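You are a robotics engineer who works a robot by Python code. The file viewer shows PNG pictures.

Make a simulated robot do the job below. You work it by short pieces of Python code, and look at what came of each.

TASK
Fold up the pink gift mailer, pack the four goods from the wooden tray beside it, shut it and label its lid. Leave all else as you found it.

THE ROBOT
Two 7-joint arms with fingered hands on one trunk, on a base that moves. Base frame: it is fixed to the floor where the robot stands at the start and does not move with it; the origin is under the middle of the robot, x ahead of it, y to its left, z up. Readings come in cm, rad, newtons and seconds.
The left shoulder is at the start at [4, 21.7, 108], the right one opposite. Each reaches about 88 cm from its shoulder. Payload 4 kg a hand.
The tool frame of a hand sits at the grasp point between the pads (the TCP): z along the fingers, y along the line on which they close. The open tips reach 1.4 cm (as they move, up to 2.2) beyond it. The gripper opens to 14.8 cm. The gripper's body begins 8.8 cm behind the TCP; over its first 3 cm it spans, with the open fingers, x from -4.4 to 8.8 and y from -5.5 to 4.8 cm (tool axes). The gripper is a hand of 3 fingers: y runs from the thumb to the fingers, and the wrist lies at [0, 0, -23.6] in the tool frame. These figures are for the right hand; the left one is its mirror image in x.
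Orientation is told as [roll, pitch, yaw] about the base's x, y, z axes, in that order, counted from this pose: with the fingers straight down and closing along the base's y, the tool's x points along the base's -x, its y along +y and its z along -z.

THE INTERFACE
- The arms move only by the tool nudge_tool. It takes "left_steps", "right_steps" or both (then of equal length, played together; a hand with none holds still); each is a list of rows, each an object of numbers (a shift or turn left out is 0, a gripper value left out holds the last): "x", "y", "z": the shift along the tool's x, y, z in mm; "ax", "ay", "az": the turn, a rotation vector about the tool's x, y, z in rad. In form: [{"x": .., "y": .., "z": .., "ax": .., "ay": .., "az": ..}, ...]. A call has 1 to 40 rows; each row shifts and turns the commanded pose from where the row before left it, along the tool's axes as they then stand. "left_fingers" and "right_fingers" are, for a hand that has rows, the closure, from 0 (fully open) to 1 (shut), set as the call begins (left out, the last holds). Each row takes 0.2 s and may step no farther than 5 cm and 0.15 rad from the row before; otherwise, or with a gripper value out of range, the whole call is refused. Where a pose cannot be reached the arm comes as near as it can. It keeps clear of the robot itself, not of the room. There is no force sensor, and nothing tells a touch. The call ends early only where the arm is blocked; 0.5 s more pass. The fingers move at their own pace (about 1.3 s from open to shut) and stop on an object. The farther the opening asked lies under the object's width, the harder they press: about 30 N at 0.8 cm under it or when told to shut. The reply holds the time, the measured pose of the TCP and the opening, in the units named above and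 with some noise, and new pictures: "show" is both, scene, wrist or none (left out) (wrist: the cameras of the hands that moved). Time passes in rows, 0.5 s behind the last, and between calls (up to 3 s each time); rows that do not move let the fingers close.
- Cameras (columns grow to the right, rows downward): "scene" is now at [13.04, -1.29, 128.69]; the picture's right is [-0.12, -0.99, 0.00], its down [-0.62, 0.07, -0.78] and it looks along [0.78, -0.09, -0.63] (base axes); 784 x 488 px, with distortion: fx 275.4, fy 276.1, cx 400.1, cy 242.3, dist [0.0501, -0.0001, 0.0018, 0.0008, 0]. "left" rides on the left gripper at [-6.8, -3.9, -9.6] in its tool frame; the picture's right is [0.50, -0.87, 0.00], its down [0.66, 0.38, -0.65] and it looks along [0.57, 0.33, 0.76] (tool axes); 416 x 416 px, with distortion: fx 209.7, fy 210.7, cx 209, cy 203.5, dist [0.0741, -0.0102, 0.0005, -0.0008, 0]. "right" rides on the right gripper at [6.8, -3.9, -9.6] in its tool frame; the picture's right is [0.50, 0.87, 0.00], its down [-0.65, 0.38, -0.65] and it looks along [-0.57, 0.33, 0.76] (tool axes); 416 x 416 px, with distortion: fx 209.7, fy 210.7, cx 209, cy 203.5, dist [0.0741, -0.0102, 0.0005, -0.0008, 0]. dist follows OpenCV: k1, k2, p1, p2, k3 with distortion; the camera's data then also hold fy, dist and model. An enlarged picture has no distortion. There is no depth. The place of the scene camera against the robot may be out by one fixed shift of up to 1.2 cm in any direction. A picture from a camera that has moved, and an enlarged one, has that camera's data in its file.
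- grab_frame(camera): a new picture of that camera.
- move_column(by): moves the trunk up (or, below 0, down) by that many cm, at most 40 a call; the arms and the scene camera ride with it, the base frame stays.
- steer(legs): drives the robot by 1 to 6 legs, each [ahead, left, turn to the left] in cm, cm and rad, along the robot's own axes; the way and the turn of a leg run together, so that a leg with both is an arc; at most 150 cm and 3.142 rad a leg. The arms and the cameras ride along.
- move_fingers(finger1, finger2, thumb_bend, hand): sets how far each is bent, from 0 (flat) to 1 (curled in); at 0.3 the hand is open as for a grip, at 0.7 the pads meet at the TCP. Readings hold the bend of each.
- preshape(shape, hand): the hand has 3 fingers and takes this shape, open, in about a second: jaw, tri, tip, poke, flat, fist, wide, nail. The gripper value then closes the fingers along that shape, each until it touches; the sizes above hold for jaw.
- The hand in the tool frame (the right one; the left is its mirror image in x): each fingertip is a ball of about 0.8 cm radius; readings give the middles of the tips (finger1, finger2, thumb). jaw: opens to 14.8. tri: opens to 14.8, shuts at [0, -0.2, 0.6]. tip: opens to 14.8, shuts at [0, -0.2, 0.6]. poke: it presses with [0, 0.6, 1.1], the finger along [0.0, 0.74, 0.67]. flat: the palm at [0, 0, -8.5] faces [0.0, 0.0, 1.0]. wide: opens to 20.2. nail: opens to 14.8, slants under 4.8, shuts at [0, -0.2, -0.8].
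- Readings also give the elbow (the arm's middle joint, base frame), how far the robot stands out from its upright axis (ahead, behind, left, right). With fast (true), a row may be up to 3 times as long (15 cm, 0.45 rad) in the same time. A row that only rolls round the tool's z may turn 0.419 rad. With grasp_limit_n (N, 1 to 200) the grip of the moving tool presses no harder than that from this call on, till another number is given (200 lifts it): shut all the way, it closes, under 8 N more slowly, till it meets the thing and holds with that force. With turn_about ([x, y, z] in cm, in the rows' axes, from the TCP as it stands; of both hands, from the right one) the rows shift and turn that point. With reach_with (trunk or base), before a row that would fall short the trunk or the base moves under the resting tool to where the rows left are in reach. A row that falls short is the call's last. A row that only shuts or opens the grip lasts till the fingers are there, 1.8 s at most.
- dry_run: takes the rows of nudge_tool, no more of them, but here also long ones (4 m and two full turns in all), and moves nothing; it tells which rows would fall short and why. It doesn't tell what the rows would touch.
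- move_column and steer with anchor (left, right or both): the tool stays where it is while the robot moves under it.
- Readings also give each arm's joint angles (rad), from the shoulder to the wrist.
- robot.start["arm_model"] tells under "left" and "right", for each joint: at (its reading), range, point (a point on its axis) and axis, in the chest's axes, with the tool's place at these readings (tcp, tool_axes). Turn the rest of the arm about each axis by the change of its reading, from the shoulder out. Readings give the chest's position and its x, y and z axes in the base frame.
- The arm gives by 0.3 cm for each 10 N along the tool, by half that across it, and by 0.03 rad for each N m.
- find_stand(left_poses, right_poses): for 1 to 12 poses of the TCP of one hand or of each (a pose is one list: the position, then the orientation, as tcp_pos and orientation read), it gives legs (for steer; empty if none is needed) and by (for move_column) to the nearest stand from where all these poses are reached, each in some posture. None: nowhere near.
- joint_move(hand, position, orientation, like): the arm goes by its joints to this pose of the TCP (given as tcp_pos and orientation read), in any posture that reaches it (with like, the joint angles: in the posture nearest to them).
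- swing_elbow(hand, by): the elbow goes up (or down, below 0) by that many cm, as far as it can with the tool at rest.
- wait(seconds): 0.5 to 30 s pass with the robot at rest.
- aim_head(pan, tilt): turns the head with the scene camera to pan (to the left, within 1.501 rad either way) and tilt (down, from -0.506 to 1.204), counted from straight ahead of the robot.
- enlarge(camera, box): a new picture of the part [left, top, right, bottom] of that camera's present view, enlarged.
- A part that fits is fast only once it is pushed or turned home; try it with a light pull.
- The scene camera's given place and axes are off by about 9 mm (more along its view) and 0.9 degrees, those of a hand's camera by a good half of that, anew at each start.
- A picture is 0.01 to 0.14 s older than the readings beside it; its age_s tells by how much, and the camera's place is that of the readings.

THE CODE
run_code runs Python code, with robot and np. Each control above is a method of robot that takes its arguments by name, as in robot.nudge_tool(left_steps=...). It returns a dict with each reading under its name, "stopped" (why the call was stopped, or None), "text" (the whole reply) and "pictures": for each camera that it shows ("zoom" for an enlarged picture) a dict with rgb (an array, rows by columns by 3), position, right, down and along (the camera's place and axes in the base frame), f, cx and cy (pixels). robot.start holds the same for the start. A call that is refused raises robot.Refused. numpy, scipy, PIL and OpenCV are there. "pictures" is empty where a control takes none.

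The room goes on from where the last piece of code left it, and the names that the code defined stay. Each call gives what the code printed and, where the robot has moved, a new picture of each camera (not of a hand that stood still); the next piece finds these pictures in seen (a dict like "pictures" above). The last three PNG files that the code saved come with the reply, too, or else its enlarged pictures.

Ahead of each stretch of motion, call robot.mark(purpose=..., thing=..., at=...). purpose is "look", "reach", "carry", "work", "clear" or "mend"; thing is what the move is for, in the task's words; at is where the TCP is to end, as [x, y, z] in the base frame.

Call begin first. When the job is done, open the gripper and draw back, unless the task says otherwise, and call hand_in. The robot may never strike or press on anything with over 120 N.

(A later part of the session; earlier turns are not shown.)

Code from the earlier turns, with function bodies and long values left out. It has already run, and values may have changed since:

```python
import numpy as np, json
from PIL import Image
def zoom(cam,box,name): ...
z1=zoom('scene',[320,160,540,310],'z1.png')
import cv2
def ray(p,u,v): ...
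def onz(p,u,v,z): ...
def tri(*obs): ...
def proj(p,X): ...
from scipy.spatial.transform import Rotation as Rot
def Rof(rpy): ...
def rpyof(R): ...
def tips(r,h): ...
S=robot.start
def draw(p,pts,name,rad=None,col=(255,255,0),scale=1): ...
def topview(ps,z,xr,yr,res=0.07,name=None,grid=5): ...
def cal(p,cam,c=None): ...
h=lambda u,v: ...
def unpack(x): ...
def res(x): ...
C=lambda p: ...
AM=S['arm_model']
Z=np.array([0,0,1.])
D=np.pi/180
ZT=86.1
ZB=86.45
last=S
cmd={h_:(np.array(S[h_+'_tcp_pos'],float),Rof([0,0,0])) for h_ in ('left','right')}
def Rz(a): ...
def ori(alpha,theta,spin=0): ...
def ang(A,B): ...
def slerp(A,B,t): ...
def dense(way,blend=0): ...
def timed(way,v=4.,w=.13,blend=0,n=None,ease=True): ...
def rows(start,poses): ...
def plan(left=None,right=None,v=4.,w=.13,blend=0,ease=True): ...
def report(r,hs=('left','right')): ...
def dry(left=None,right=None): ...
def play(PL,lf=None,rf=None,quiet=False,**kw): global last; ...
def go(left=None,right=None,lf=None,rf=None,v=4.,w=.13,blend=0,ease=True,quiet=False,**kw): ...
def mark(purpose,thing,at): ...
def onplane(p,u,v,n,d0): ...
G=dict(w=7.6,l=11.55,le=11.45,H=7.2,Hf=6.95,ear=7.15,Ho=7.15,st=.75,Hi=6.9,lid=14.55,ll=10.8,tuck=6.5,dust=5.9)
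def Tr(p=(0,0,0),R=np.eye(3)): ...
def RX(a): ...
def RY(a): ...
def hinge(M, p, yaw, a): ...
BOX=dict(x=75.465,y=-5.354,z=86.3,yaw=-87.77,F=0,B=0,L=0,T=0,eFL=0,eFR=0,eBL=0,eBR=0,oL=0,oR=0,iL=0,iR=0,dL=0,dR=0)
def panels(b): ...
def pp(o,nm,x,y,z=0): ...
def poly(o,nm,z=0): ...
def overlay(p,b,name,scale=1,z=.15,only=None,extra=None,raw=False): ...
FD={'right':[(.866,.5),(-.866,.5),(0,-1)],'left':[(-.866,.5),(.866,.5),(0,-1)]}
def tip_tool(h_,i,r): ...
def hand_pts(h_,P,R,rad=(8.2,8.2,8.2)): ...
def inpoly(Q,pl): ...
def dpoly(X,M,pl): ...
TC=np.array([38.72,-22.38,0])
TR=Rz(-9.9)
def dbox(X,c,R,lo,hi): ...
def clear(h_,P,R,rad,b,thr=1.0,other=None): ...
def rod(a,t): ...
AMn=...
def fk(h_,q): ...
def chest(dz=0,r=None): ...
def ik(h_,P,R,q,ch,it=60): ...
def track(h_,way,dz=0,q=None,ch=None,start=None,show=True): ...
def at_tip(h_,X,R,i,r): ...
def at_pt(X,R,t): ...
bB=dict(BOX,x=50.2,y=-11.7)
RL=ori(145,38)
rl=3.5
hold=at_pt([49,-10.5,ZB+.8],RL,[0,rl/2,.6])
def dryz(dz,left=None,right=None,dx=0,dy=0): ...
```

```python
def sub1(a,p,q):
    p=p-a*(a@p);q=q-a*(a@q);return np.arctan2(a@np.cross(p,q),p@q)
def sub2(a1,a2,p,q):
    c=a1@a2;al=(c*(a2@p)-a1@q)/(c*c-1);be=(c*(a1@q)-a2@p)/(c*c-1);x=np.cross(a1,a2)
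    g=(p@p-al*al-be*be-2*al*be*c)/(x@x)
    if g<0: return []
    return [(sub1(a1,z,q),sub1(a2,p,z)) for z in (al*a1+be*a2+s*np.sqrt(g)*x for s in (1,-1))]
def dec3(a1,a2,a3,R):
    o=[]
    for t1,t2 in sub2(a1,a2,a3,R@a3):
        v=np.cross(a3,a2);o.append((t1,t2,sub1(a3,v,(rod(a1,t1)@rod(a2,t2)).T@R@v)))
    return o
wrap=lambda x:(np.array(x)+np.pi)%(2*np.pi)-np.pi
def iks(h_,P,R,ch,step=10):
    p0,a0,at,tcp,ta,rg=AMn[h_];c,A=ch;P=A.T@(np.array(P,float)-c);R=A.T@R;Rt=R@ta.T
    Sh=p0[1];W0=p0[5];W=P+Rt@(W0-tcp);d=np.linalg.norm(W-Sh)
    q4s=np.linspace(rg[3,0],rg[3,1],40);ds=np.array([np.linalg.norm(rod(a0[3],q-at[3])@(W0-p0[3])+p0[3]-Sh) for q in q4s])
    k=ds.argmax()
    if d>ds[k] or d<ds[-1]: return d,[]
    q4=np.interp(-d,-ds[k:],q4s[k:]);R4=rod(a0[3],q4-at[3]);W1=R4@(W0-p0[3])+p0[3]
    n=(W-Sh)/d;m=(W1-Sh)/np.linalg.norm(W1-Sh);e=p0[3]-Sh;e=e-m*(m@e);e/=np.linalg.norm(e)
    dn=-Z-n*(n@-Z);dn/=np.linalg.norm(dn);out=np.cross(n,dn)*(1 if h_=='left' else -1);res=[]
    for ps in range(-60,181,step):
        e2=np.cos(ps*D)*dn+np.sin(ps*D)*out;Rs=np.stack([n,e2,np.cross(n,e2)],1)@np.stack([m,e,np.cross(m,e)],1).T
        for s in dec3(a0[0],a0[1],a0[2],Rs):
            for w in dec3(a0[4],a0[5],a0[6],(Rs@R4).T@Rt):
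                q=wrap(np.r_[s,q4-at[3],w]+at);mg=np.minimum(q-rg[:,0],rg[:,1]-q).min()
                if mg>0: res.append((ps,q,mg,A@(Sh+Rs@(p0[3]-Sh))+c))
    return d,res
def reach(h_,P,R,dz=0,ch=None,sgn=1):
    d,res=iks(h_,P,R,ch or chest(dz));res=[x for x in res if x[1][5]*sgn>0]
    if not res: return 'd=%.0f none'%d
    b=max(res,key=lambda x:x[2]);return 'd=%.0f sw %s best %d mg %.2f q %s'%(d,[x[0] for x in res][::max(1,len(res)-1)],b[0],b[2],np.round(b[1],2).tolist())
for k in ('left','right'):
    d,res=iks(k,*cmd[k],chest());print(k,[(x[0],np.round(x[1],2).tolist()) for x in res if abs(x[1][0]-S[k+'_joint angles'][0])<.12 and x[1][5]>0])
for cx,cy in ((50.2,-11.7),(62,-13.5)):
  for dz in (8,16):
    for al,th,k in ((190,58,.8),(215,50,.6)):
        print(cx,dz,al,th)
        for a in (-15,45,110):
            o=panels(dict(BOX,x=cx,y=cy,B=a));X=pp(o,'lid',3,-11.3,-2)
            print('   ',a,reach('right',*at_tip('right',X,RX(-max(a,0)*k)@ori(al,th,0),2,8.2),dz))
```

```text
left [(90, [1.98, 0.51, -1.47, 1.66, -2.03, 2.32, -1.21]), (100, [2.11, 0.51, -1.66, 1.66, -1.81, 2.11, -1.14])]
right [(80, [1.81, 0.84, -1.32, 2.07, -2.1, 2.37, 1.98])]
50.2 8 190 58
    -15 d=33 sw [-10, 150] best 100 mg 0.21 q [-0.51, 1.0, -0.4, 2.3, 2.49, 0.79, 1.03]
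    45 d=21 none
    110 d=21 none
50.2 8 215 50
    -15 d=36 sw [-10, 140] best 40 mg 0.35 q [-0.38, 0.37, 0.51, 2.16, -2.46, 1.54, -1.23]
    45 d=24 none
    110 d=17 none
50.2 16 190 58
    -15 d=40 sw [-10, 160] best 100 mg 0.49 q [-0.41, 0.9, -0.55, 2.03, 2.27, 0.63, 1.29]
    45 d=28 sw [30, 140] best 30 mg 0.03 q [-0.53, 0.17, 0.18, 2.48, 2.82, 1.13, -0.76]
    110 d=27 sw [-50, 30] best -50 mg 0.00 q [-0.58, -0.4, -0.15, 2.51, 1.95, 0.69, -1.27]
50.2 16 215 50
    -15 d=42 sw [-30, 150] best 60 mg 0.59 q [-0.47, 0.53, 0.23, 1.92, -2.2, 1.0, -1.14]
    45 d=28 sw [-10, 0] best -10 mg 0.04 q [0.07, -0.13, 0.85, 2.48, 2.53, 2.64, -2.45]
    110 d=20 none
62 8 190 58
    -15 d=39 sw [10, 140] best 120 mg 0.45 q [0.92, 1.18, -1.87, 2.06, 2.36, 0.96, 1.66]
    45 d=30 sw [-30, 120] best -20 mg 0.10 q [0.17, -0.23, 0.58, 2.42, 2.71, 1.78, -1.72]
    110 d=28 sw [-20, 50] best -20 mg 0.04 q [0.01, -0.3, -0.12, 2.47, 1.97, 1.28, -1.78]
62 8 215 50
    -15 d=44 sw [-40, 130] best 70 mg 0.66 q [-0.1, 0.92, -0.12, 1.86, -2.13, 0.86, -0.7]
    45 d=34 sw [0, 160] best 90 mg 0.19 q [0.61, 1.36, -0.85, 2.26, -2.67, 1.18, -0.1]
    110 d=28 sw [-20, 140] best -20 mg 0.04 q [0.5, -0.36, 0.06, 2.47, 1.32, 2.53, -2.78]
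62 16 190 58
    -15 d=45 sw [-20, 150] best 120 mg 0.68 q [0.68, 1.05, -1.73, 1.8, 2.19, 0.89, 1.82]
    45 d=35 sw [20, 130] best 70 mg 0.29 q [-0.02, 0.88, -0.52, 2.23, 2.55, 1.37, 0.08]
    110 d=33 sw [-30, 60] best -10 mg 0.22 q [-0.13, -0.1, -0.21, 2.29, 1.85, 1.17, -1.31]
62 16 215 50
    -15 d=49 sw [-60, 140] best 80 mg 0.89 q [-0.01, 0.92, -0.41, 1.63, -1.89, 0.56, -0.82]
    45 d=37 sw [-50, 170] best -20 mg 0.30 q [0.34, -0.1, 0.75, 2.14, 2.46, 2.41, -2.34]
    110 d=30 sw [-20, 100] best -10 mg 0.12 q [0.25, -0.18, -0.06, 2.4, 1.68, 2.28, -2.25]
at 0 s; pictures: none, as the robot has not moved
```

```python
def BM(b): return Tr((b['x'],b['y'],0),Rz(b['yaw']))
def bw(b,X): return (BM(b)@[*X,1])[:3]
rl=3.5;LT=np.array([0,rl/2,.6])
def holdpose(b,Xb,Yb,al,th,z): return at_pt(bw(b,[Xb,Yb,z]),ori(b['yaw']+al,th),LT)
HX,HY,HA,HT=-1.5,-4.5,205,38
PATH=[dict(BOX,x=75.465+(50.2-75.465)*t,y=-5.354+(-11.7+5.354)*t,yaw=-87.77+45*s) for t,s in ((0,0),(.25,.05),(.5,.25),(.75,.6),(1,1))]
E0=np.array([71.9,14.6,0])
for b in PATH+[dict(PATH[-1],yaw=y) for y in (-20,0)]:
    o=panels(b);X=np.concatenate([poly(o,k) for k in o]);X=np.concatenate([np.linspace(X[i],X[i+1],5) for i in range(len(X)-1)])
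    hp=holdpose(b,HX,HY,HA,HT,ZB+.8)
    print(round(b['yaw']),'easel %.1f'%dbox(X,E0,Rz(-10),(0,0,0),(41,18,200)).min(),'disp %.1f'%dbox(X,np.array([55.65,21.44,0]),Rz(9.5),(0,0,0),(10.5,10.6,200)).min(),hp[0],reach('left',*hp,8))
bB=PATH[-1]
def backway(b,angs,k=.6,th=58,al=-100,x=3,off=-2.2,y=-11.3):
    w=[]
    for a in angs:
        o=panels(dict(b,B=a));X=pp(o,'lid',x,y,off)
        w.append(at_tip('right',X,Rz(b['yaw'])@RY(-max(a,0)*k)@ori(al,th,0),2,8.2))
    return w
hp=holdpose(bB,HX,HY,HA,HT,ZB+.8)
for k,al in ((.5,-90),(.7,-90),(.5,-70)):
    print(k,al)
    angs=(-15,0,30,60,90,110);W=backway(bB,angs,k,55,al)
    for a,w in zip(angs,W):
        b=dict(bB,B=max(a,0));print(' ',a,w[0],clear('right',*w,(8.2,)*3,b,1.5,(*hp,(rl,)*3)),reach('right',*w,8))
print([(a,clear('left',*hp,(rl,)*3,dict(bB,B=a),2)) for a in (100,110,120,125)])
```

```text
-88 easel 1.8 disp 13.7 [71.372 -4.928 88.8  ] d=63 sw [-40, 140] best 90 mg 0.46 q [1.44, 0.06, -1.6, 0.65, -1.5, 1.03, -0.94]
-86 easel 4.0 disp 14.8 [65.042 -6.675 88.8  ] d=57 sw [-20, 140] best 90 mg 0.63 q [1.43, 0.23, -1.61, 1.19, -1.84, 0.92, -0.37]
-77 easel 5.0 disp 15.6 [58.735 -8.908 88.8  ] d=50 sw [-10, 150] best 100 mg 0.65 q [1.54, 0.25, -1.8, 1.56, -2.2, 0.87, 0.39]
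-61 easel 4.9 disp 12.5 [ 52.676 -11.592  88.8  ] d=45 sw [0, 150] best 130 mg 0.33 q [1.86, -0.02, -2.23, 1.79, -2.51, 0.83, 1.47]
-43 easel 7.4 disp 10.1 [ 47.005 -14.293  88.8  ] d=44 sw [10, 150] best 40 mg 0.26 q [0.84, -0.14, -1.12, 1.86, 2.43, 2.41, 0.05]
-20 easel 7.2 disp 6.4 [ 48.257 -15.328  88.8  ] d=49 sw [30, 130] best 60 mg 0.17 q [1.09, -0.23, -1.37, 1.61, 2.52, 2.54, 0.55]
0 easel 8.6 disp 6.4 [ 49.615 -15.773  88.8  ] d=55 sw [50, 100] best 70 mg 0.04 q [1.23, -0.36, -1.48, 1.3, 2.68, 2.57, 0.86]
0.5 -90
  -15 [ 51.393 -35.273  75.162] {} d=52 sw [-40, 140] best 60 mg 1.04 q [0.15, 0.82, -0.15, 1.48, -1.8, 1.1, -1.38]
  0 [ 52.066 -35.896  77.727] {'lid': ('f2d', 0.85), 'dR': ('f2m', -0.53)} d=51 sw [-40, 130] best 60 mg 1.01 q [0.18, 0.86, -0.14, 1.5, -1.81, 1.13, -1.34]
  30 [ 53.081 -36.835  83.339] {'lid': ('f2d', 0.86), 'dR': ('f2m', -0.56)} d=47 sw [-30, 120] best 60 mg 0.81 q [0.12, 0.91, -0.06, 1.71, -1.95, 1.03, -1.25]
  60 [ 52.06  -35.89   88.514] {'lid': ('f2d', 0.89), 'dR': ('f2m', -0.42)} d=41 sw [-30, 180] best 50 mg 0.55 q [0.03, 0.81, 0.15, 1.96, -2.26, 1.13, -1.25]
  90 [ 49.501 -33.523  91.994] {'lid': ('f2d', 0.94), 'dR': ('f2m', -0.17)} d=35 sw [-30, 180] best 40 mg 0.31 q [-0.04, 0.64, 0.28, 2.21, -2.52, 1.23, -1.36]
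  110 [ 47.367 -31.549  92.982] {'oR': ('f1d', 1.03), 'sR': ('f1m', 0.9), 'iR': ('f1m', 0.39), 'lid': ('f2d', 0.98), 'dR': ('f2m', 0.03)} d=32 sw [0, 180] best 20 mg 0.17 q [-0.02, 0.33, 0.45, 2.34, -2.69, 1.46, -1.75]
0.7 -90
  -15 [ 51.393 -35.273  75.162] {} d=52 sw [-40, 140] best 60 mg 1.04 q [0.15, 0.82, -0.15, 1.48, -1.8, 1.1, -1.38]
  0 [ 52.066 -35.896  77.727] {'lid': ('f2d', 0.85), 'dR': ('f2m', -0.53)} d=51 sw [-40, 130] best 60 mg 1.01 q [0.18, 0.86, -0.14, 1.5, -1.81, 1.13, -1.34]
  30 [ 53.547 -37.266  83.545] {'lid': ('f2d', 0.86), 'dR': ('f2m', -0.57)} d=47 sw [-40, 130] best 60 mg 0.78 q [0.1, 0.9, -0.05, 1.73, -1.99, 0.96, -1.27]
  60 [ 52.851 -36.622  89.297] {'lid': ('f2d', 0.87), 'dR': ('f2m', -0.55)} d=41 sw [-50, 180] best 50 mg 0.52 q [-0.0, 0.79, 0.15, 1.99, -2.33, 0.99, -1.32]
  90 [ 50.361 -34.319  93.607] {'lid': ('f2d', 0.89), 'dR': ('f2m', -0.46)} d=35 sw [-50, 180] best 30 mg 0.29 q [-0.04, 0.48, 0.36, 2.22, -2.57, 1.15, -1.7]
  110 [ 48.093 -32.221  95.204] {'lid': ('f2d', 0.9), 'dR': ('f2m', -0.38)} d=32 sw [-60, 170] best 0 mg 0.18 q [0.06, 0.04, 0.63, 2.33, -2.63, 1.45, -2.37]
0.5 -70
  -15 [ 52.91  -36.25   75.162] {} d=59 sw [-20, 140] best 60 mg 0.97 q [0.51, 0.81, -0.39, 1.01, -1.73, 1.54, -2.01]
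  0 [ 53.583 -36.872  77.727] {'lid': ('f2d', 0.84), 'dR': ('f2m', -0.73)} d=59 sw [-20, 140] best 60 mg 1.00 q [0.54, 0.84, -0.4, 1.03, -1.73, 1.57, -1.98]
  30 [ 54.554 -37.77   83.799] {'lid': ('f2d', 0.89), 'dR': ('f2m', -0.27)} d=54 sw [-10, 130] best 70 mg 1.15 q [0.54, 1.03, -0.5, 1.36, -1.62, 1.27, -1.79]
  60 [ 53.402 -36.705  89.403] {'lid': ('f2d', 0.96), 'dR': ('f2d', 0.09)} d=47 sw [-10, 170] best 60 mg 0.80 q [0.34, 1.01, -0.15, 1.71, -1.96, 1.29, -1.63]
  90 [ 50.636 -34.147  93.25 ] {'lid': ('f2d', 1.04), 'dR': ('f2d', 0.45)} d=39 sw [-10, 170] best 50 mg 0.46 q [0.18, 0.9, 0.11, 2.06, -2.32, 1.42, -1.57]
  110 [ 48.328 -32.011  94.437] {'lid': ('f2d', 1.1), 'dR': ('f2d', 0.71)} d=34 sw [-10, 170] best 40 mg 0.25 q [0.12, 0.74, 0.23, 2.26, -2.58, 1.59, -1.68]
[(100, {'base': ('f0t', -0.05), 'table': ('f0t', 0.3)}), (110, {'base': ('f0t', -0.05), 'lid': ('f2p', 1.52), 'table': ('f0t', 0.3)}), (120, {'base': ('f0t', -0.05), 'B': ('f2d', 1.35), 'lid': ('f2p', -0.47), 'table': ('f0t', 0.3)}), (125, {'base': ('f0t', -0.05), 'B': ('f2d', 0.74), 'lid': ('f2p', -1.13), 'tuck': ('wrist', 0.69), 'dR': ('wrist', 1.9), 'table': ('f0t', 0.3)})]
at 0 s; pictures: none, as the robot has not moved
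```

```python
PR=dict(X=1.5,Y=-4.5,al=290,th=36)
pull=[holdpose(b,PR['X'],PR['Y'],PR['al'],PR['th'],ZB+.8) for b in PATH]
for w in pull: print(w[0],reach('right',*w,8))
up=lambda w,d:(w[0]+[0,0,d],w[1])
t=dryz(8,right=[up(pull[0],7),up(pull[0],1.2)]+pull);print(t)
def sync(r):
    global last
    last=r
    for k in cmd: cmd[k]=(np.array(r[k+'_tcp_pos'],float),Rof(r[k+'_orientation']))
if t.startswith('every'):
    mark('reach','pink gift mailer',up(pull[0],1.2)[0])
    r=robot.move_column(by=8);sync(r);print(r['text'])
    r=go(right=[up(pull[0],7),up(pull[0],1.3)],rf=.635,blend=4)
```

```text
[72.011 -6.626 88.764] d=57 sw [-30, 140] best 100 mg 0.70 q [1.53, 0.33, -1.78, 1.2, -2.16, 0.95, 0.42]
[65.747 -8.347 88.764] d=50 sw [-20, 140] best 110 mg 0.58 q [1.66, 0.46, -1.98, 1.55, -2.25, 0.87, 0.73]
[ 59.693 -10.448  88.764] d=45 sw [-30, 140] best 110 mg 0.55 q [1.69, 0.62, -2.02, 1.8, -2.3, 0.82, 0.69]
[ 54.016 -12.815  88.764] d=42 sw [0, 130] best 90 mg 0.57 q [1.37, 0.84, -1.56, 1.94, -2.22, 1.04, 0.05]
[ 48.657 -15.042  88.764] d=41 sw [30, 140] best 60 mg 0.52 q [0.79, 0.8, -0.73, 1.99, -2.29, 1.61, -0.75]
every row is in reach
clock: 1.6
left_tcp_pos: [46.21, 13.06, 114.14]
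left_orientation: [0.0, 0.002, 0.0]
left_finger_gap: 14.77
left_shape: jaw
left_bend: [0.3, 0.3, 0.3]
left_fingertips: [[-7.03, 4.1, 0.62], [7.07, 4.08, 0.64], [0.01, -8.18, 0.56]]
left_joint angles: [2.077, 0.524, -1.6, 1.677, -1.864, 2.164, -1.138]
left_elbow: [32.66, 37.05, 132.01]
right_tcp_pos: [39.39, -22.3, 108.06]
right_orientation: [0.003, 0.002, 0.001]
right_finger_gap: 14.81
right_shape: jaw
right_bend: [0.3, 0.3, 0.3]
right_fingertips: [[7.11, 4.06, 0.58], [-7.11, 4.15, 0.63], [0.0, -8.2, 0.67]]
right_joint angles: [1.78, 0.84, -1.274, 2.086, -2.131, 2.41, 1.977]
right_elbow: [29.85, -47.29, 122.52]
trunk travel left (down, up): [-33.0, 17.6]
robot x, y, heading: [-0.26, 0.32, 0.001]
stands out: [55.7, 27.6, 43.7, 54.1]
chest position: [0.59, -0.01, 115.95]
chest axes: [[1.0, 0.0, -0.0046], [0.0, 1.0, 0.0005], [0.0046, -0.0005, 1.0]]
head pan, tilt: [-0.117, 0.67]
right tcp [71.83 -6.77 90.23] err [-0.181 -0.144  0.166] rot [-0.005  0.001 -0.003] gap 5.34 bend [0.56, 0.56, 0.56]
   tips [[71.95, -9.9, 88.77], [69.81, -4.39, 88.71], [74.81, -5.55, 91.87]] q [1.449, 0.363, -1.555, 1.265, -2.351, 1.147, 0.328]
at 7 s; pictures: scene, right, left
```

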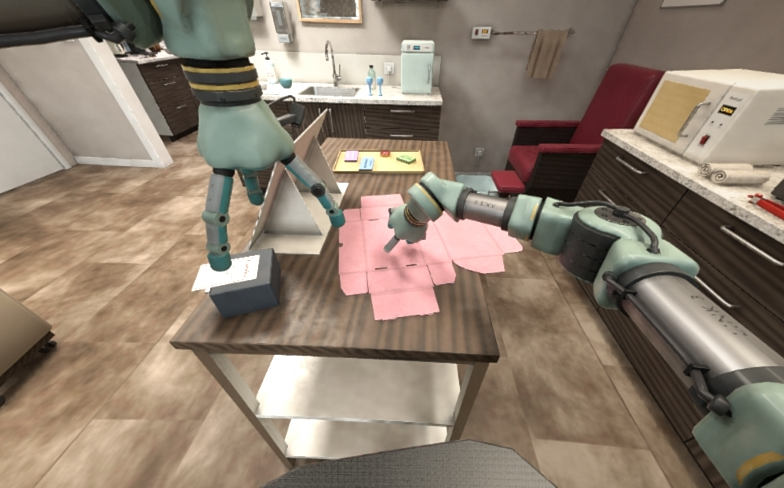

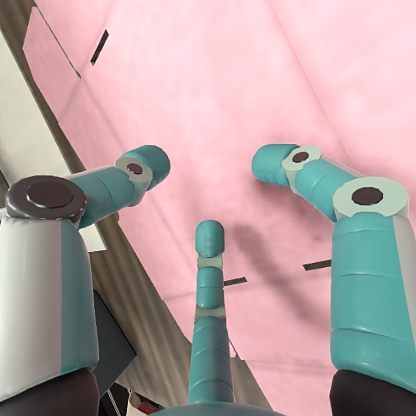

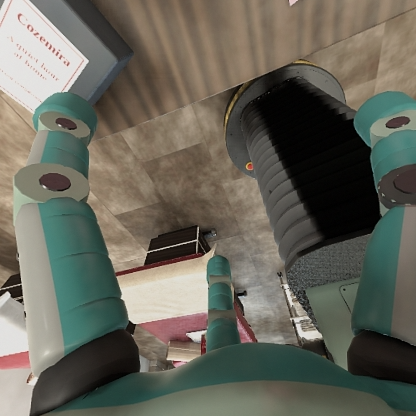

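```python
SEEN=[dict(seen)]
overlay(cal(seen['right'],'right'),BOX,'z1.png',2,extra=tips(last,'right'))
sync(last)
mark('work','pink gift mailer',pull[0][0])
r=go(right=[up(pull[0],.25)],v=1.5);print(r['right_fingertips'])
r=go(right=[up(pull[0],-.15)],v=1);print(r['right_fingertips'])
```

```text
right tcp [72.07 -6.58 89.09] err [0.059 0.046 0.076] rot [0.004 0.002 0.004] gap 5.34 bend [0.56, 0.56, 0.56]
   tips [[72.21, -9.7, 87.6], [70.03, -4.2, 87.59], [75.05, -5.36, 90.73]] q [1.424, 0.354, -1.548, 1.237, -2.342, 1.117, 0.314]
[[2.94, 1.73, 0.57], [-2.97, 1.68, 0.65], [0.0, -3.57, 0.56]]
right tcp [71.97 -6.69 88.79] err [-0.041 -0.064  0.176] rot [0.002 0.001 0.004] gap 5.34 bend [0.56, 0.56, 0.56]
   tips [[72.11, -9.81, 87.31], [69.93, -4.32, 87.28], [74.94, -5.46, 90.43]] q [1.419, 0.353, -1.55, 1.236, -2.346, 1.112, 0.316]
[[2.94, 1.73, 0.57], [-2.97, 1.68, 0.65], [0.0, -3.57, 0.56]]
at 8 s; pictures: scene, right, z1.png
```

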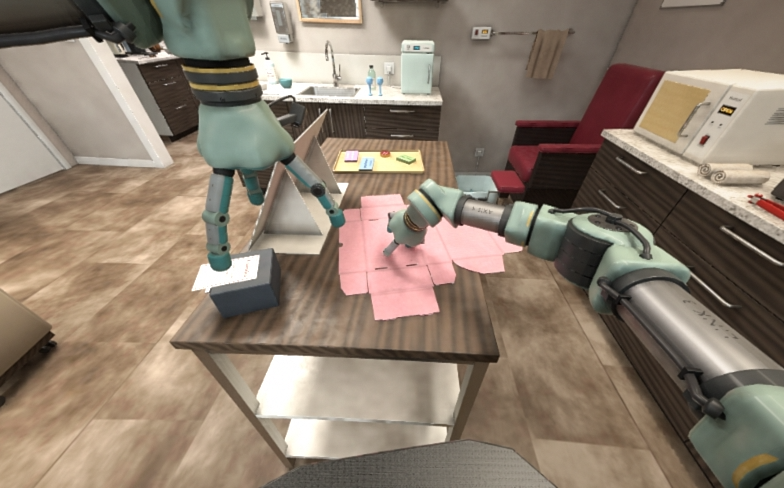

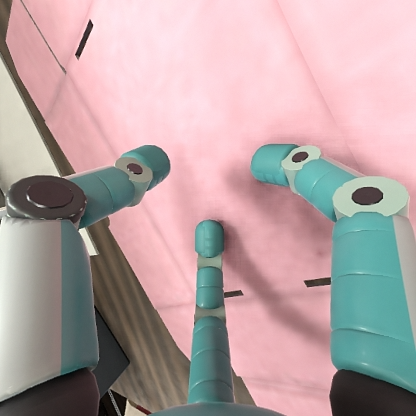

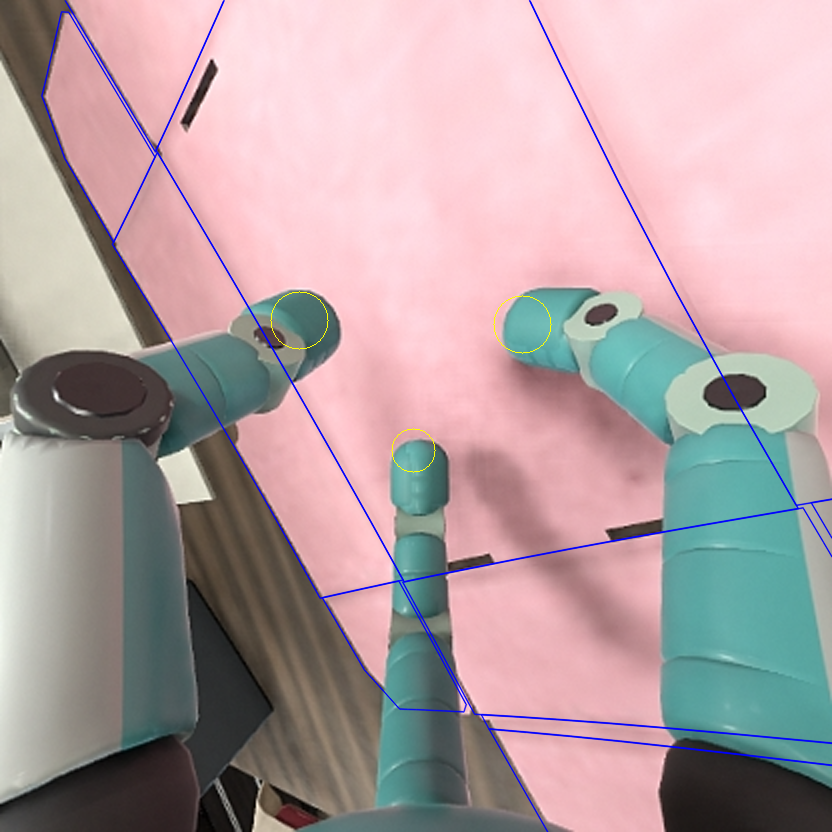

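```python
r=go(right=[up(pull[0],-.45)],v=1);print(r['right_fingertips'],r['chest position'])
```

```text
right tcp [71.96 -6.68 88.79] err [-0.051 -0.054  0.476] rot [ 0.003 -0.     0.004] gap 5.32 bend [0.56, 0.56, 0.56]
   tips [[72.1, -9.8, 87.3], [69.92, -4.3, 87.28], [74.93, -5.46, 90.44]] q [1.417, 0.351, -1.55, 1.232, -2.346, 1.11, 0.316]
[[2.94, 1.73, 0.57], [-2.97, 1.68, 0.65], [0.0, -3.57, 0.56]] [0.54, 0.03, 115.86]
at 9 s; pictures: scene
```

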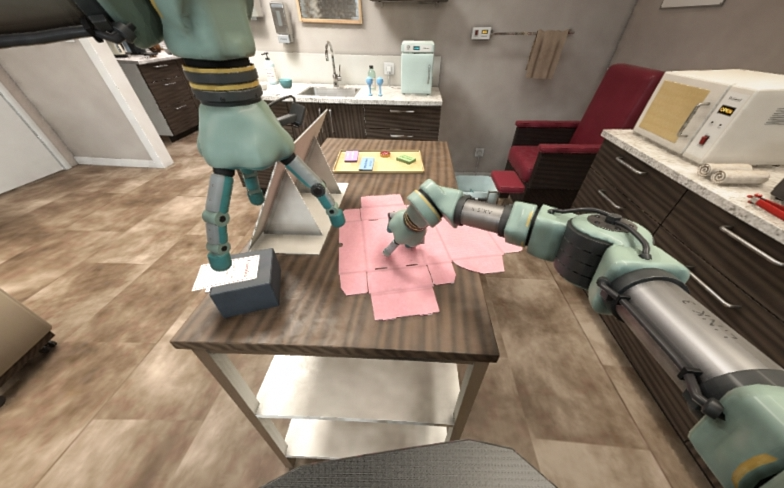

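```python
mark('carry','pink gift mailer',pull[-1][0])
r=go(right=[up(pull[1],-.35)],v=2)
za=C(zoom('scene',[300,190,540,340],'z1.png'));overlay(za,PATH[1],'z1.png')
```

```text
right tcp [65.87 -8.28 88.7 ] err [0.123 0.067 0.286] rot [ 0.004 -0.007 -0.001] gap 5.38 bend [0.55, 0.56, 0.56]
   tips [[66.14, -11.47, 87.23], [63.76, -5.97, 87.18], [68.79, -6.96, 90.37]] q [1.41, 0.511, -1.573, 1.58, -2.477, 1.178, 0.473]
at 11 s; pictures: scene, right, z1.png
```

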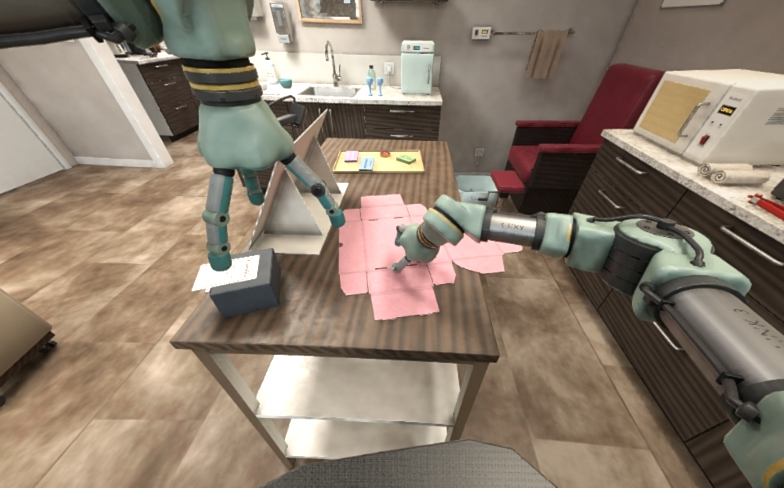

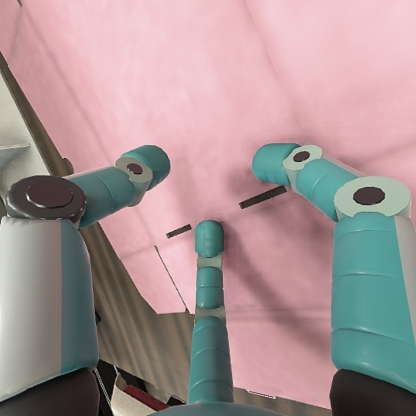

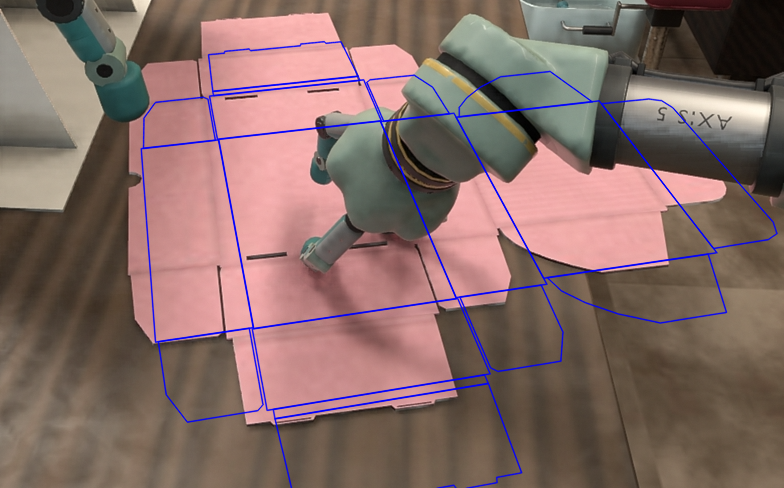

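```python
def pinchpose(b,x,y,al,th,dzp=0):
    o=panels(b);X=pp(o,'lid',x,y,dzp)
    return X,Rz(b['yaw'])@RY(-b['B'])@ori(al,th,0)
for yawF,cx,cy in ((-43,50.2,-11.7),(-35,51,-12)):
  for x,y,al,th in ((11,-10,-80,90),(11,-10,-90,90),(11,-10,-80,75),(12.5,-10,-90,80)):
    print(yawF,x,y,al,th)
    for b in (BOX,dict(BOX,x=cx,y=cy,yaw=yawF),dict(BOX,x=cx,y=cy,yaw=yawF,B=55),dict(BOX,x=cx,y=cy,yaw=yawF,B=110)):
        w=pinchpose(b,x if b['B']==0 else 6.5,y,al,th);c=clear('right',*w,(2.2,)*3,b,2.5)
        print('   ',np.round(w[0],1),{k:v for k,v in c.items()},reach('right',*w))
```

```text
-43 11 -10 -80 90
    [ 66.5 -31.5  86.3] {'lid': ('f0d', -0.15), 'tuck': ('f0d', 0.64), 'dR': ('f0d', -0.15), 'table': ('f1p', 0.67)} d=51 sw [-60, 140] best 60 mg 0.95 q [0.37, 0.71, -0.55, 1.5, 1.92, 0.18, 1.93]
    [ 62.2 -36.6  86.3] {'lid': ('f0d', -0.15), 'tuck': ('f0d', 0.64), 'dR': ('f0d', -0.15)} d=64 sw [-60, 160] best -10 mg 0.32 q [0.84, 0.49, 0.59, 0.36, -2.46, 2.07, -2.55]
    [ 54.7 -29.6  97.5] {'lid': ('f0d', -0.15), 'dR': ('f1d', -0.15)} d=48 sw [-10, 170] best 40 mg 0.74 q [0.28, 0.73, 0.1, 1.69, -1.63, 1.25, -2.26]
    [ 45.5 -21.   99.2] {'lid': ('f0d', -0.15), 'dR': ('f1d', -0.15)} d=32 sw [10, 170] best 20 mg 0.18 q [0.08, 0.38, 0.36, 2.34, -2.26, 1.48, -2.8]
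-43 11 -10 -90 90
    [ 66.5 -31.5  86.3] {'lid': ('f0d', -0.15), 'tuck': ('f0d', 0.73), 'dR': ('f0d', -0.15), 'table': ('f1p', -0.22)} d=50 sw [-50, 140] best 100 mg 0.90 q [0.93, 0.88, -1.59, 1.57, 1.96, 1.04, 1.95]
    [ 62.2 -36.6  86.3] {'lid': ('f0d', -0.15), 'tuck': ('f0d', 0.73), 'dR': ('f0d', -0.15)} d=61 sw [-60, 150] best 20 mg 0.85 q [0.51, 0.51, 0.24, 0.89, -1.71, 1.56, -2.06]
    [ 54.7 -29.6  97.5] {'eBR': ('f1p', 2.45), 'lid': ('f1d', -0.15), 'dR': ('f1d', -0.15)} d=47 sw [-20, 160] best 40 mg 0.72 q [0.18, 0.68, 0.13, 1.74, -1.5, 1.04, -2.29]
    [ 45.5 -21.   99.2] {'eBR': ('f1p', 2.45), 'lid': ('f1d', -0.15), 'dR': ('f1d', -0.15)} d=35 sw [-30, 170] best 90 mg 0.28 q [0.12, 1.26, -0.54, 2.23, 0.78, 0.13, 1.45]
-43 11 -10 -80 75
    [ 66.5 -31.5  86.3] {'lid': ('f0d', -0.42), 'tuck': ('f0d', 0.51), 'dR': ('f1p', -0.74), 'table': ('f1p', 0.86)} d=49 sw [-20, 130] best 110 mg 0.55 q [1.24, 0.98, -1.87, 1.63, 2.31, 0.67, 2.02]
    [ 62.2 -36.6  86.3] {'lid': ('f0d', -0.42), 'tuck': ('f0d', 0.51), 'dR': ('f1p', -0.74)} d=62 sw [-60, 140] best 20 mg 0.76 q [0.69, 0.57, 0.15, 0.79, -2.08, 1.81, -2.08]
    [ 54.7 -29.6  97.5] {'lid': ('f0d', -0.42), 'dR': ('f0p', -1.17)} d=42 sw [-10, 170] best 30 mg 0.57 q [0.26, 0.61, 0.23, 1.94, -2.16, 1.37, -1.92]
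    [ 45.5 -21.   99.2] {'lid': ('f0d', -0.42), 'dR': ('f0p', -1.17)} d=28 sw [-20, 170] best 0 mg 0.04 q [0.06, 0.03, 0.48, 2.47, -2.56, 1.57, -2.93]
-43 12.5 -10 -90 80
    [ 66.5 -33.   86.3] {'lid': ('f0d', -0.28), 'tuck': ('f0d', -0.16), 'dR': ('f1d', -0.48), 'table': ('f1p', 1.32)} d=48 sw [-40, 130] best 110 mg 0.60 q [1.19, 0.93, -1.88, 1.65, 2.26, 0.99, 1.93]
    [ 63.3 -37.6  86.3] {'lid': ('f1d', -0.28), 'tuck': ('f0d', -0.16), 'dR': ('f1d', -0.48)} d=60 sw [-60, 140] best 20 mg 0.90 q [0.56, 0.54, 0.22, 0.94, -1.91, 1.56, -1.91]
    [ 54.7 -29.6  97.5] {'eBR': ('f1p', 2.03), 'lid': ('f0d', -0.28), 'dR': ('f1d', -0.48)} d=43 sw [-20, 170] best 10 mg 0.60 q [0.27, 0.33, 0.47, 1.91, -2.21, 1.52, -2.17]
    [ 45.5 -21.   99.2] {'eBR': ('f1p', 2.03), 'lid': ('f1d', -0.28), 'dR': ('f1d', -0.48)} d=32 sw [-30, 120] best 30 mg 0.19 q [-0.11, 0.41, 0.25, 2.32, -2.03, 0.89, -2.75]
-35 11 -10 -80 90
    [ 66.5 -31.5  86.3] {'lid': ('f0d', -0.15), 'tuck': ('f0d', 0.64), 'dR': ('f0d', -0.15), 'table': ('f1p', 0.67)} d=51 sw [-60, 140] best 60 mg 0.95 q [0.37, 0.71, -0.55, 1.5, 1.92, 0.18, 1.93]
    [ 66.4 -35.   86.3] {'lid': ('f0d', -0.15), 'tuck': ('f0d', 0.64), 'dR': ('f0d', -0.15)} d=69 none
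    [ 57.9 -29.1  97.5] {'lid': ('f0d', -0.15), 'dR': ('f1d', -0.15)} d=53 sw [-10, 130] best 40 mg 0.51 q [0.5, 0.74, -0.06, 1.42, -1.57, 1.42, -2.49]
    [ 47.7 -21.9  99.2] {'lid': ('f0d', -0.15), 'dR': ('f1d', -0.15)} d=37 sw [-10, 170] best 100 mg 0.37 q [0.97, 1.39, -1.37, 2.15, 0.37, 0.17, 2.0]
-35 11 -10 -90 90
    [ 66.5 -31.5  86.3] {'lid': ('f0d', -0.15), 'tuck': ('f0d', 0.73), 'dR': ('f0d', -0.15), 'table': ('f1p', -0.22)} d=50 sw [-50, 140] best 100 mg 0.90 q [0.93, 0.88, -1.59, 1.57, 1.96, 1.04, 1.95]
    [ 66.4 -35.   86.3] {'lid': ('f0d', -0.15), 'tuck': ('f0d', 0.73), 'dR': ('f0d', -0.15)} d=66 none
    [ 57.9 -29.1  97.5] {'eBR': ('f1p', 2.45), 'lid': ('f1d', -0.15), 'dR': ('f1d', -0.15)} d=52 sw [-20, 130] best 30 mg 0.51 q [0.39, 0.6, 0.13, 1.49, -1.61, 1.37, -2.49]
    [ 47.7 -21.9  99.2] {'eBR': ('f1p', 2.45), 'lid': ('f1d', -0.15), 'dR': ('f0d', -0.15)} d=40 sw [-20, 170] best 90 mg 0.48 q [0.37, 1.26, -0.72, 2.04, -0.05, 0.39, 2.21]
-35 11 -10 -80 75
    [ 66.5 -31.5  86.3] {'lid': ('f0d', -0.42), 'tuck': ('f0d', 0.51), 'dR': ('f1p', -0.74), 'table': ('f1p', 0.86)} d=49 sw [-20, 130] best 110 mg 0.55 q [1.24, 0.98, -1.87, 1.63, 2.31, 0.67, 2.02]
    [ 66.4 -35.   86.3] {'lid': ('f0d', -0.42), 'tuck': ('f0d', 0.51), 'dR': ('f1p', -0.74)} d=67 none
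    [ 57.9 -29.1  97.5] {'lid': ('f0d', -0.42), 'dR': ('f0p', -1.17)} d=47 sw [-10, 170] best 30 mg 0.80 q [0.42, 0.63, 0.13, 1.71, -2.03, 1.44, -2.14]
    [ 47.7 -21.9  99.2] {'lid': ('f0d', -0.42), 'dR': ('f0p', -1.17)} d=33 sw [-20, 170] best 20 mg 0.21 q [0.04, 0.34, 0.33, 2.31, -2.26, 1.26, -2.79]
-35 12.5 -10 -90 80
    [ 66.5 -33.   86.3] {'lid': ('f0d', -0.28), 'tuck': ('f0d', -0.16), 'dR': ('f1d', -0.48), 'table': ('f1p', 1.32)} d=48 sw [-40, 130] best 110 mg 0.60 q [1.19, 0.93, -1.88, 1.65, 2.26, 0.99, 1.93]
    [ 67.6 -35.9  86.3] {'lid': ('f1d', -0.28), 'tuck': ('f0d', -0.16), 'dR': ('f1d', -0.48)} d=65 none
    [ 57.9 -29.1  97.5] {'eBR': ('f1p', 2.03), 'lid': ('f0d', -0.28), 'dR': ('f1d', -0.48)} d=48 sw [-20, 170] best 40 mg 0.82 q [0.32, 0.71, 0.04, 1.68, -1.64, 1.07, -2.18]
    [ 47.7 -21.9  99.2] {'eBR': ('f1p', 2.03), 'lid': ('f0d', -0.28), 'dR': ('f1d', -0.48)} d=37 sw [-30, 170] best 80 mg 0.37 q [0.06, 1.12, -0.38, 2.15, -0.14, 0.15, 2.32]
at 11 s; pictures: none, as the robot has not moved
```

```python
def chk(h_,way,rad,b,thr=.8,other=None,blend=0,start=None):
    out={}
    for i,(p,R) in enumerate(timed([start or cmd[h_]]+[(np.array(p,float),R) for p,R in way],1,.06,blend,ease=False)):
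        for k,v in clear(h_,p,R,rad,b,thr,other).items():
            if k not in out or v[1]<out[k][1]: out[k]=(*v,i,np.round(p,1).tolist())
    return out
def pinch(b,x=13,y=-10,al=-86,th=86,back=0,dn=0):
    X,R=pinchpose(b,x,y,al,th);return at_pt(X-R[:,2]*back-[0,0,dn],R,[0,-.32,.5])
g0=pinch(BOX);pre=pinch(BOX,back=10.5,dn=.9)
way=[(np.array([64.5,-11,93]),ori(200,42)),(np.array([56,-29,96]),ori(190,74)),(pre[0]+[-.5,0,1],pre[1]),pre,pinch(BOX,dn=.3)]
print(chk('right',way,(2.7,)*3,BOX,1.2,(*cmd['left'],(8.2,)*3),blend=2.5))
bB=dict(BOX,x=50.2,y=-11.3,yaw=-44)
PATH=[dict(BOX,x=BOX['x']+(bB['x']-BOX['x'])*t,y=BOX['y']+(bB['y']-BOX['y'])*t,yaw=BOX['yaw']+(bB['yaw']-BOX['yaw'])*s) for t,s in ((0,0),(.25,.15),(.5,.4),(.75,.7),(1,1))]
for b in PATH:
    o=panels(b);X=np.concatenate([poly(o,k) for k in o]);w=pinch(b)
    print(np.round(w[0],1),'easel %.1f'%dbox(X,E0,Rz(-10),(0,0,0),(41,18,200)).min(),clear('right',*w,(1.3,)*3,None,9),reach('right',*w))
print(dryz(0,right=way+[pinch(b) for b in PATH]))
```

```text
{'base': ('f1t', 0.65, 0, [65.5, -8.8, 89.2]), 'oR': ('f1t', 0.65, 0, [65.5, -8.8, 89.2]), 'table': ('f1t', 1.0, 0, [65.5, -8.8, 89.2]), 'dR': ('f1d', 0.51, 42, [62.1, -34.0, 85.8]), 'lid': ('f1d', 0.68, 46, [66.0, -33.6, 85.7]), 'tuck': ('f0d', 0.69, 46, [66.0, -33.6, 85.7])}
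[ 66.  -33.6  86. ] easel 1.8 {'table': ('f1p', 2.85)} d=50 sw [-60, 140] best 100 mg 0.86 q [0.9, 0.96, -1.51, 1.58, 2.0, 0.82, 2.04]
[ 63. -36.  86.] easel 3.0 {'table': ('f1p', 6.29)} d=50 sw [-50, 140] best 40 mg 0.87 q [0.17, 0.56, -0.04, 1.59, -1.99, 0.33, -0.74]
[ 62.3 -38.1  86. ] easel 3.7 {} d=53 sw [-40, 140] best 50 mg 1.10 q [0.22, 0.7, -0.1, 1.41, -1.22, 0.52, -1.49]
[ 62.8 -38.9  86. ] easel 3.6 {} d=58 sw [-30, 140] best 50 mg 1.07 q [0.39, 0.73, -0.16, 1.1, -1.13, 0.98, -1.85]
[ 62.9 -38.2  86. ] easel 7.0 {} d=63 sw [-60, 150] best 10 mg 0.67 q [0.65, 0.51, 0.35, 0.7, -2.02, 1.77, -2.19]
right hand would fall short: row 2, 3, 4, 5, 6, 7, 8, 9 (row 2: joint 5 at its end (1 is at the shoulder); short by 14.0 cm and 0.401 rad; another posture of the arm reaches the last pose; with reach_with the robot looks for a place from which the rows are in
at 11 s; pictures: scene
```

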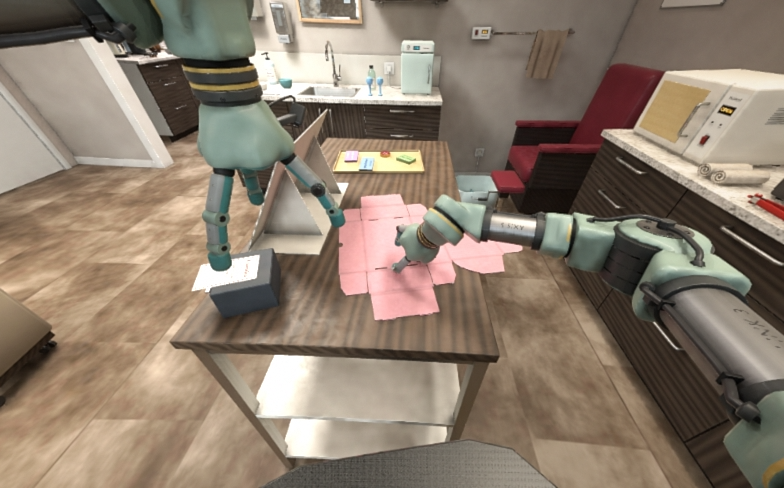

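```python
def dtxt(left=None,right=None,fine=False):
    kw={}
    if fine:
        PL=plan(left,right,4.9,.149,0,False);n=len(next(iter(PL.values())));st=int(np.ceil(n/40))
        kw={k+'_steps':rows(cmd[k],x[::-1][::st][::-1]) for k,x in PL.items()}
    else: kw={k+'_steps':rows(cmd[k],[(np.array(p,float),R) for p,R in x]) for k,x in (('left',left),('right',right)) if x}
    t=robot.dry_run(**kw)['text'];return ' | '.join(l for l in t.split('\n') if 'fingertips' not in l)[:230]
for a1,a2,a3 in ((215,230,215),(225,245,225),(210,220,205),(230,250,230)):
    way=[(np.array([64.5,-11,93]),ori(a1,42)),(np.array([56,-27,96]),ori(a2,72)),(np.array([54.5,-34,90]),ori(a3,86)),pre,pinch(BOX,dn=.3)]
    print(a1,a2,a3,dtxt(right=way+[pinch(b) for b in PATH]))
    for w in way[:4]:
        d,res=iks('right',*w,chest(),20);print('   d %.0f'%d,[(x[0],round(x[1][4],1),round(x[1][5],1)) for x in res if x[1][5]>0 and 20<=x[0]<=120])
```

```text
215 230 215 every row is in reach
   d 48 [(60, np.float64(-2.6), np.float64(1.4)), (80, np.float64(-2.4), np.float64(1.1)), (100, np.float64(-2.2), np.float64(0.8)), (120, np.float64(-2.1), np.float64(0.5))]
   d 46 [(20, np.float64(-2.2), np.float64(1.7)), (40, np.float64(-1.9), np.float64(1.3)), (60, np.float64(-1.6), np.float64(0.9)), (80, np.float64(-1.2), np.float64(0.6)), (100, np.float64(-0.4), np.float64(0.4)), (120, np.float64(0.6), np.float64(0.4))]
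   d 47 [(20, np.float64(-1.9), np.float64(1.3)), (40, np.float64(-1.6), np.float64(0.9)), (60, np.float64(-1.2), np.float64(0.6)), (80, np.float64(-0.4), np.float64(0.4)), (100, np.float64(0.6), np.float64(0.5))]
   d 43 [(20, np.float64(-2.4), np.float64(0.6)), (40, np.float64(-2.8), np.float64(0.3)), (60, np.float64(2.6), np.float64(0.3)), (80, np.float64(2.1), np.float64(0.6)), (100, np.float64(1.9), np.float64(0.9)), (120, np.float64(1.8), np.float64(1.2))]
225 245 225 every row is in reach
   d 50 [(40, np.float64(-2.7), np.float64(1.7)), (60, np.float64(-2.4), np.float64(1.4)), (80, np.float64(-2.1), np.float64(1.1)), (100, np.float64(-1.9), np.float64(0.7)), (120, np.float64(-1.6), np.float64(0.4))]
   d 51 [(20, np.float64(-2.2), np.float64(1.9)), (40, np.float64(-1.8), np.float64(1.6)), (60, np.float64(-1.4), np.float64(1.2)), (80, np.float64(-1.0), np.float64(1.0)), (100, np.float64(-0.5), np.float64(0.9)), (120, np.float64(0.1), np.float64(0.9))]
   d 51 [(20, np.float64(-1.9), np.float64(1.5)), (40, np.float64(-1.5), np.float64(1.2)), (60, np.float64(-1.1), np.float64(0.9)), (80, np.float64(-0.5), np.float64(0.7)), (100, np.float64(0.1), np.float64(0.7)), (120, np.float64(0.6), np.float64(0.9))]
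   d 43 [(20, np.float64(-2.4), np.float64(0.6)), (40, np.float64(-2.8), np.float64(0.3)), (60, np.float64(2.6), np.float64(0.3)), (80, np.float64(2.1), np.float64(0.6)), (100, np.float64(1.9), np.float64(0.9)), (120, np.float64(1.8), np.float64(1.2))]
210 220 205 every row is in reach
   d 47 [(60, np.float64(-2.7), np.float64(1.5)), (80, np.float64(-2.5), np.float64(1.2)), (100, np.float64(-2.3), np.float64(0.9)), (120, np.float64(-2.2), np.float64(0.6))]
   d 42 [(20, np.float64(-2.4), np.float64(1.5)), (40, np.float64(-2.1), np.float64(1.1)), (60, np.float64(-1.9), np.float64(0.8)), (80, np.float64(-1.7), np.float64(0.4)), (100, np.float64(-1.4), np.float64(0.0)), (120, np.float64(1.5), np.float64(0.3))]
   d 44 [(20, np.float64(-2.0), np.float64(1.0)), (40, np.float64(-1.8), np.float64(0.7)), (60, np.float64(-1.5), np.float64(0.3)), (80, np.float64(0.7), np.float64(0.1)), (100, np.float64(1.4), np.float64(0.4)), (120, np.float64(1.5), np.float64(0.8))]
   d 43 [(20, np.float64(-2.4), np.float64(0.6)), (40, np.float64(-2.8), np.float64(0.3)), (60, np.float64(2.6), np.float64(0.3)), (80, np.float64(2.1), np.float64(0.6)), (100, np.float64(1.9), np.float64(0.9)), (120, np.float64(1.8), np.float64(1.2))]
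230 250 230 every row is in reach
   d 51 [(40, np.float64(-2.6), np.float64(1.7)), (60, np.float64(-2.3), np.float64(1.4)), (80, np.float64(-2.0), np.float64(1.1)), (100, np.float64(-1.7), np.float64(0.7)), (120, np.float64(-1.3), np.float64(0.4))]
   d 53 [(20, np.float64(-2.2), np.float64(2.0)), (40, np.float64(-1.8), np.float64(1.7)), (60, np.float64(-1.4), np.float64(1.4)), (80, np.float64(-1.0), np.float64(1.1)), (100, np.float64(-0.5), np.float64(1.0)), (120, np.float64(-0.0), np.float64(1.0))]
   d 53 [(20, np.float64(-1.9), np.float64(1.6)), (40, np.float64(-1.5), np.float64(1.3)), (60, np.float64(-1.1), np.float64(1.0)), (80, np.float64(-0.6), np.float64(0.9)), (100, np.float64(-0.1), np.float64(0.8)), (120, np.float64(0.4), np.float64(1.0))]
   d 43 [(20, np.float64(-2.4), np.float64(0.6)), (40, np.float64(-2.8), np.float64(0.3)), (60, np.float64(2.6), np.float64(0.3)), (80, np.float64(2.1), np.float64(0.6)), (100, np.float64(1.9), np.float64(0.9)), (120, np.float64(1.8), np.float64(1.2))]
at 11 s; pictures: scene
```

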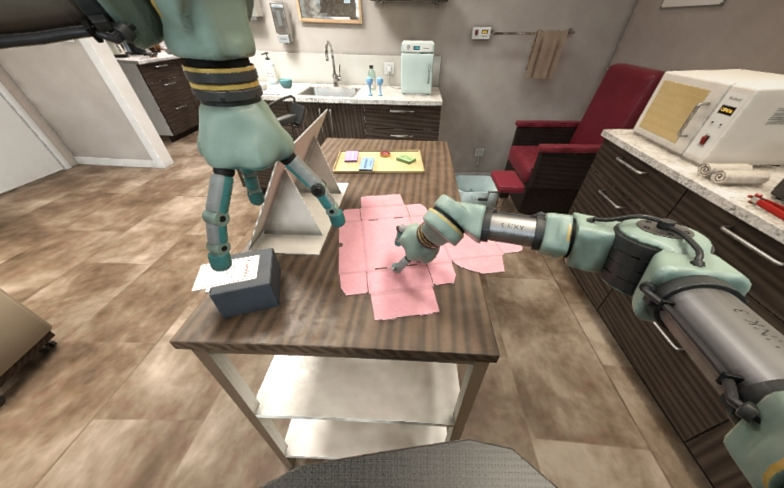

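```python
way=[(np.array([64.5,-11,93]),ori(217,42)),(np.array([56,-27,95.5]),ori(232,72)),(np.array([54.5,-34,89.5]),ori(215,86)),pre]
print(chk('right',way,(2.7,)*3,BOX,1.5,(*cmd['left'],(8.2,)*3),blend=2.5))
mark('reach','pink gift mailer lid',g0[0])
r=go(right=way,rf=.74,blend=2.5,w=.11)
p=robot.grab_frame(camera='right')['pictures']['right'];overlay(cal(p,'right'),BOX,'z1.png',2,extra=tips(last,'right'))
```

```text
{'base': ('f0t', 0.65, 0, [65.5, -8.8, 89.2]), 'oR': ('f1t', 0.66, 0, [65.5, -8.8, 89.2]), 'table': ('f0t', 1.0, 0, [65.5, -8.8, 89.2])}
right tcp [ 55.81 -34.7   85.87] err [0.186 0.015 0.022] rot [0.004 0.001 0.006] gap 3.86 bend [0.6, 0.6, 0.59]
   tips [[56.54, -36.94, 84.62], [56.09, -32.26, 84.52], [56.6, -34.57, 88.49]] q [-0.04, 0.784, -0.267, 1.906, -0.469, -0.367, -1.744]
at 15 s; pictures: scene, right, z1.png
```

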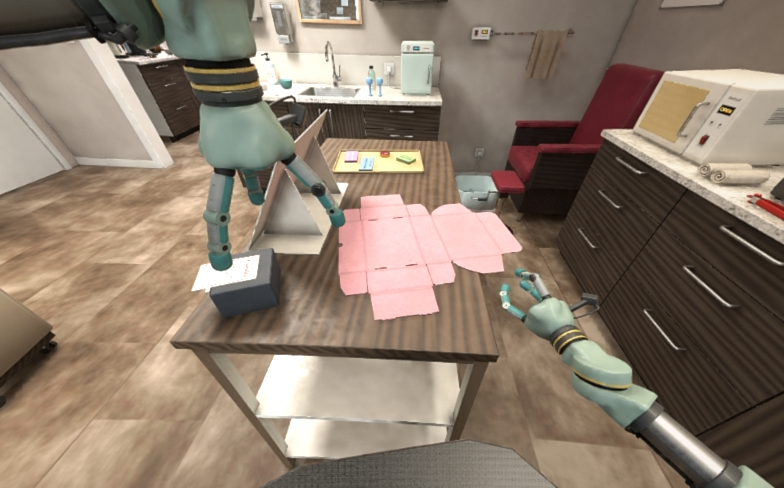

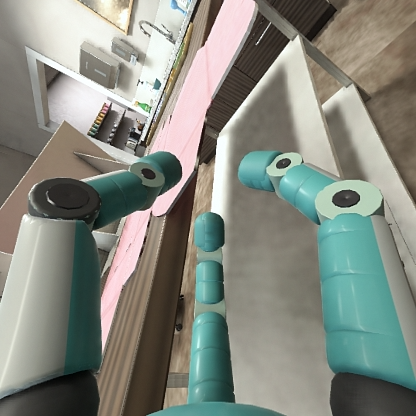

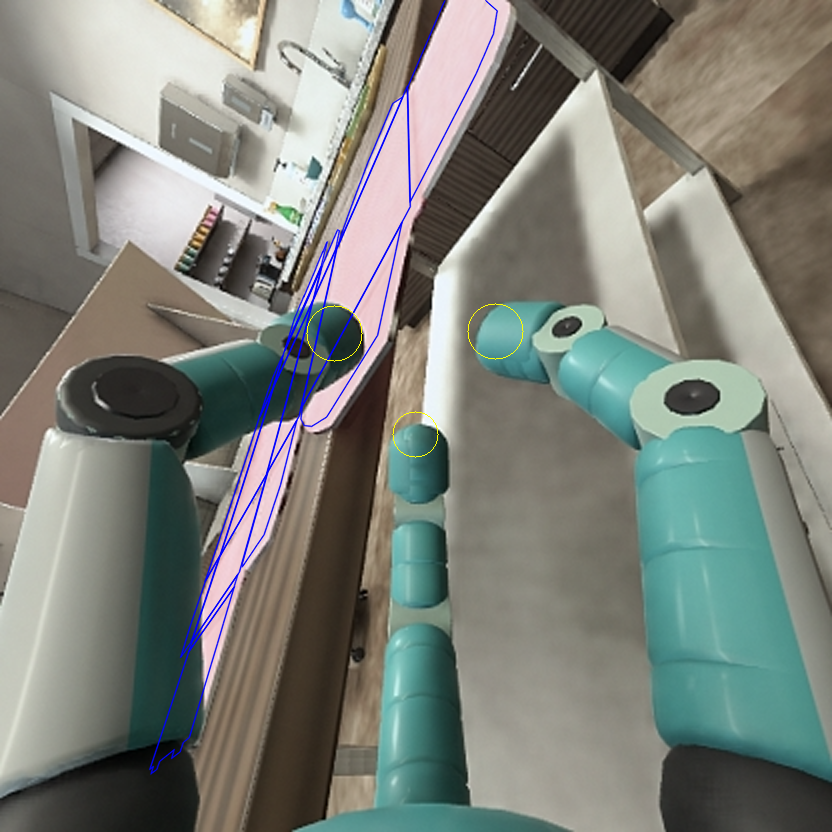

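```python
r=go(right=[pinch(BOX,back=1.5,dn=.75),pinch(BOX,dn=.3)],v=3,blend=.6)
r=go(right=[pinch(BOX,dn=.0)],rf=1.0,v=.1)
mark('carry','pink gift mailer',pinch(bB)[0])
r=go(right=[pinch(b) for b in PATH[1:3]],v=2,w=.05,blend=1)
za=C(zoom('scene',[300,190,560,370],'z1.png'));overlay(za,PATH[2],'z1.png')
```

```text
right tcp [ 66.22 -33.27  85.74] err [0.184 0.309 0.024] rot [ 0.004 -0.001  0.006] gap 3.86 bend [0.6, 0.6, 0.59]
   tips [[66.95, -35.51, 84.5], [66.5, -30.83, 84.39], [67.0, -33.14, 88.36]] q [0.326, 0.702, -0.48, 1.585, -0.436, -0.305, -1.78]
right tcp [ 66.11 -33.49  85.94] err [ 0.074  0.089 -0.076] rot [0.004 0.001 0.006] gap 0.52 bend [0.71, 0.71, 0.68]
   tips [[66.53, -33.94, 85.64], [66.52, -33.04, 85.63], [66.45, -33.48, 86.83]] q [0.33, 0.709, -0.485, 1.59, -0.428, -0.312, -1.778]
right tcp [ 62.49 -37.98  85.99] err [ 0.158  0.101 -0.026] rot [ 0.006 -0.002 -0.   ] gap 0.52 bend [0.71, 0.71, 0.68]
   tips [[63.03, -38.29, 85.69], [62.75, -37.43, 85.68], [62.81, -37.88, 86.88]] q [0.267, 0.866, -0.387, 1.429, -0.56, 0.326, -1.866]
at 21 s; pictures: scene, right, z1.png
```

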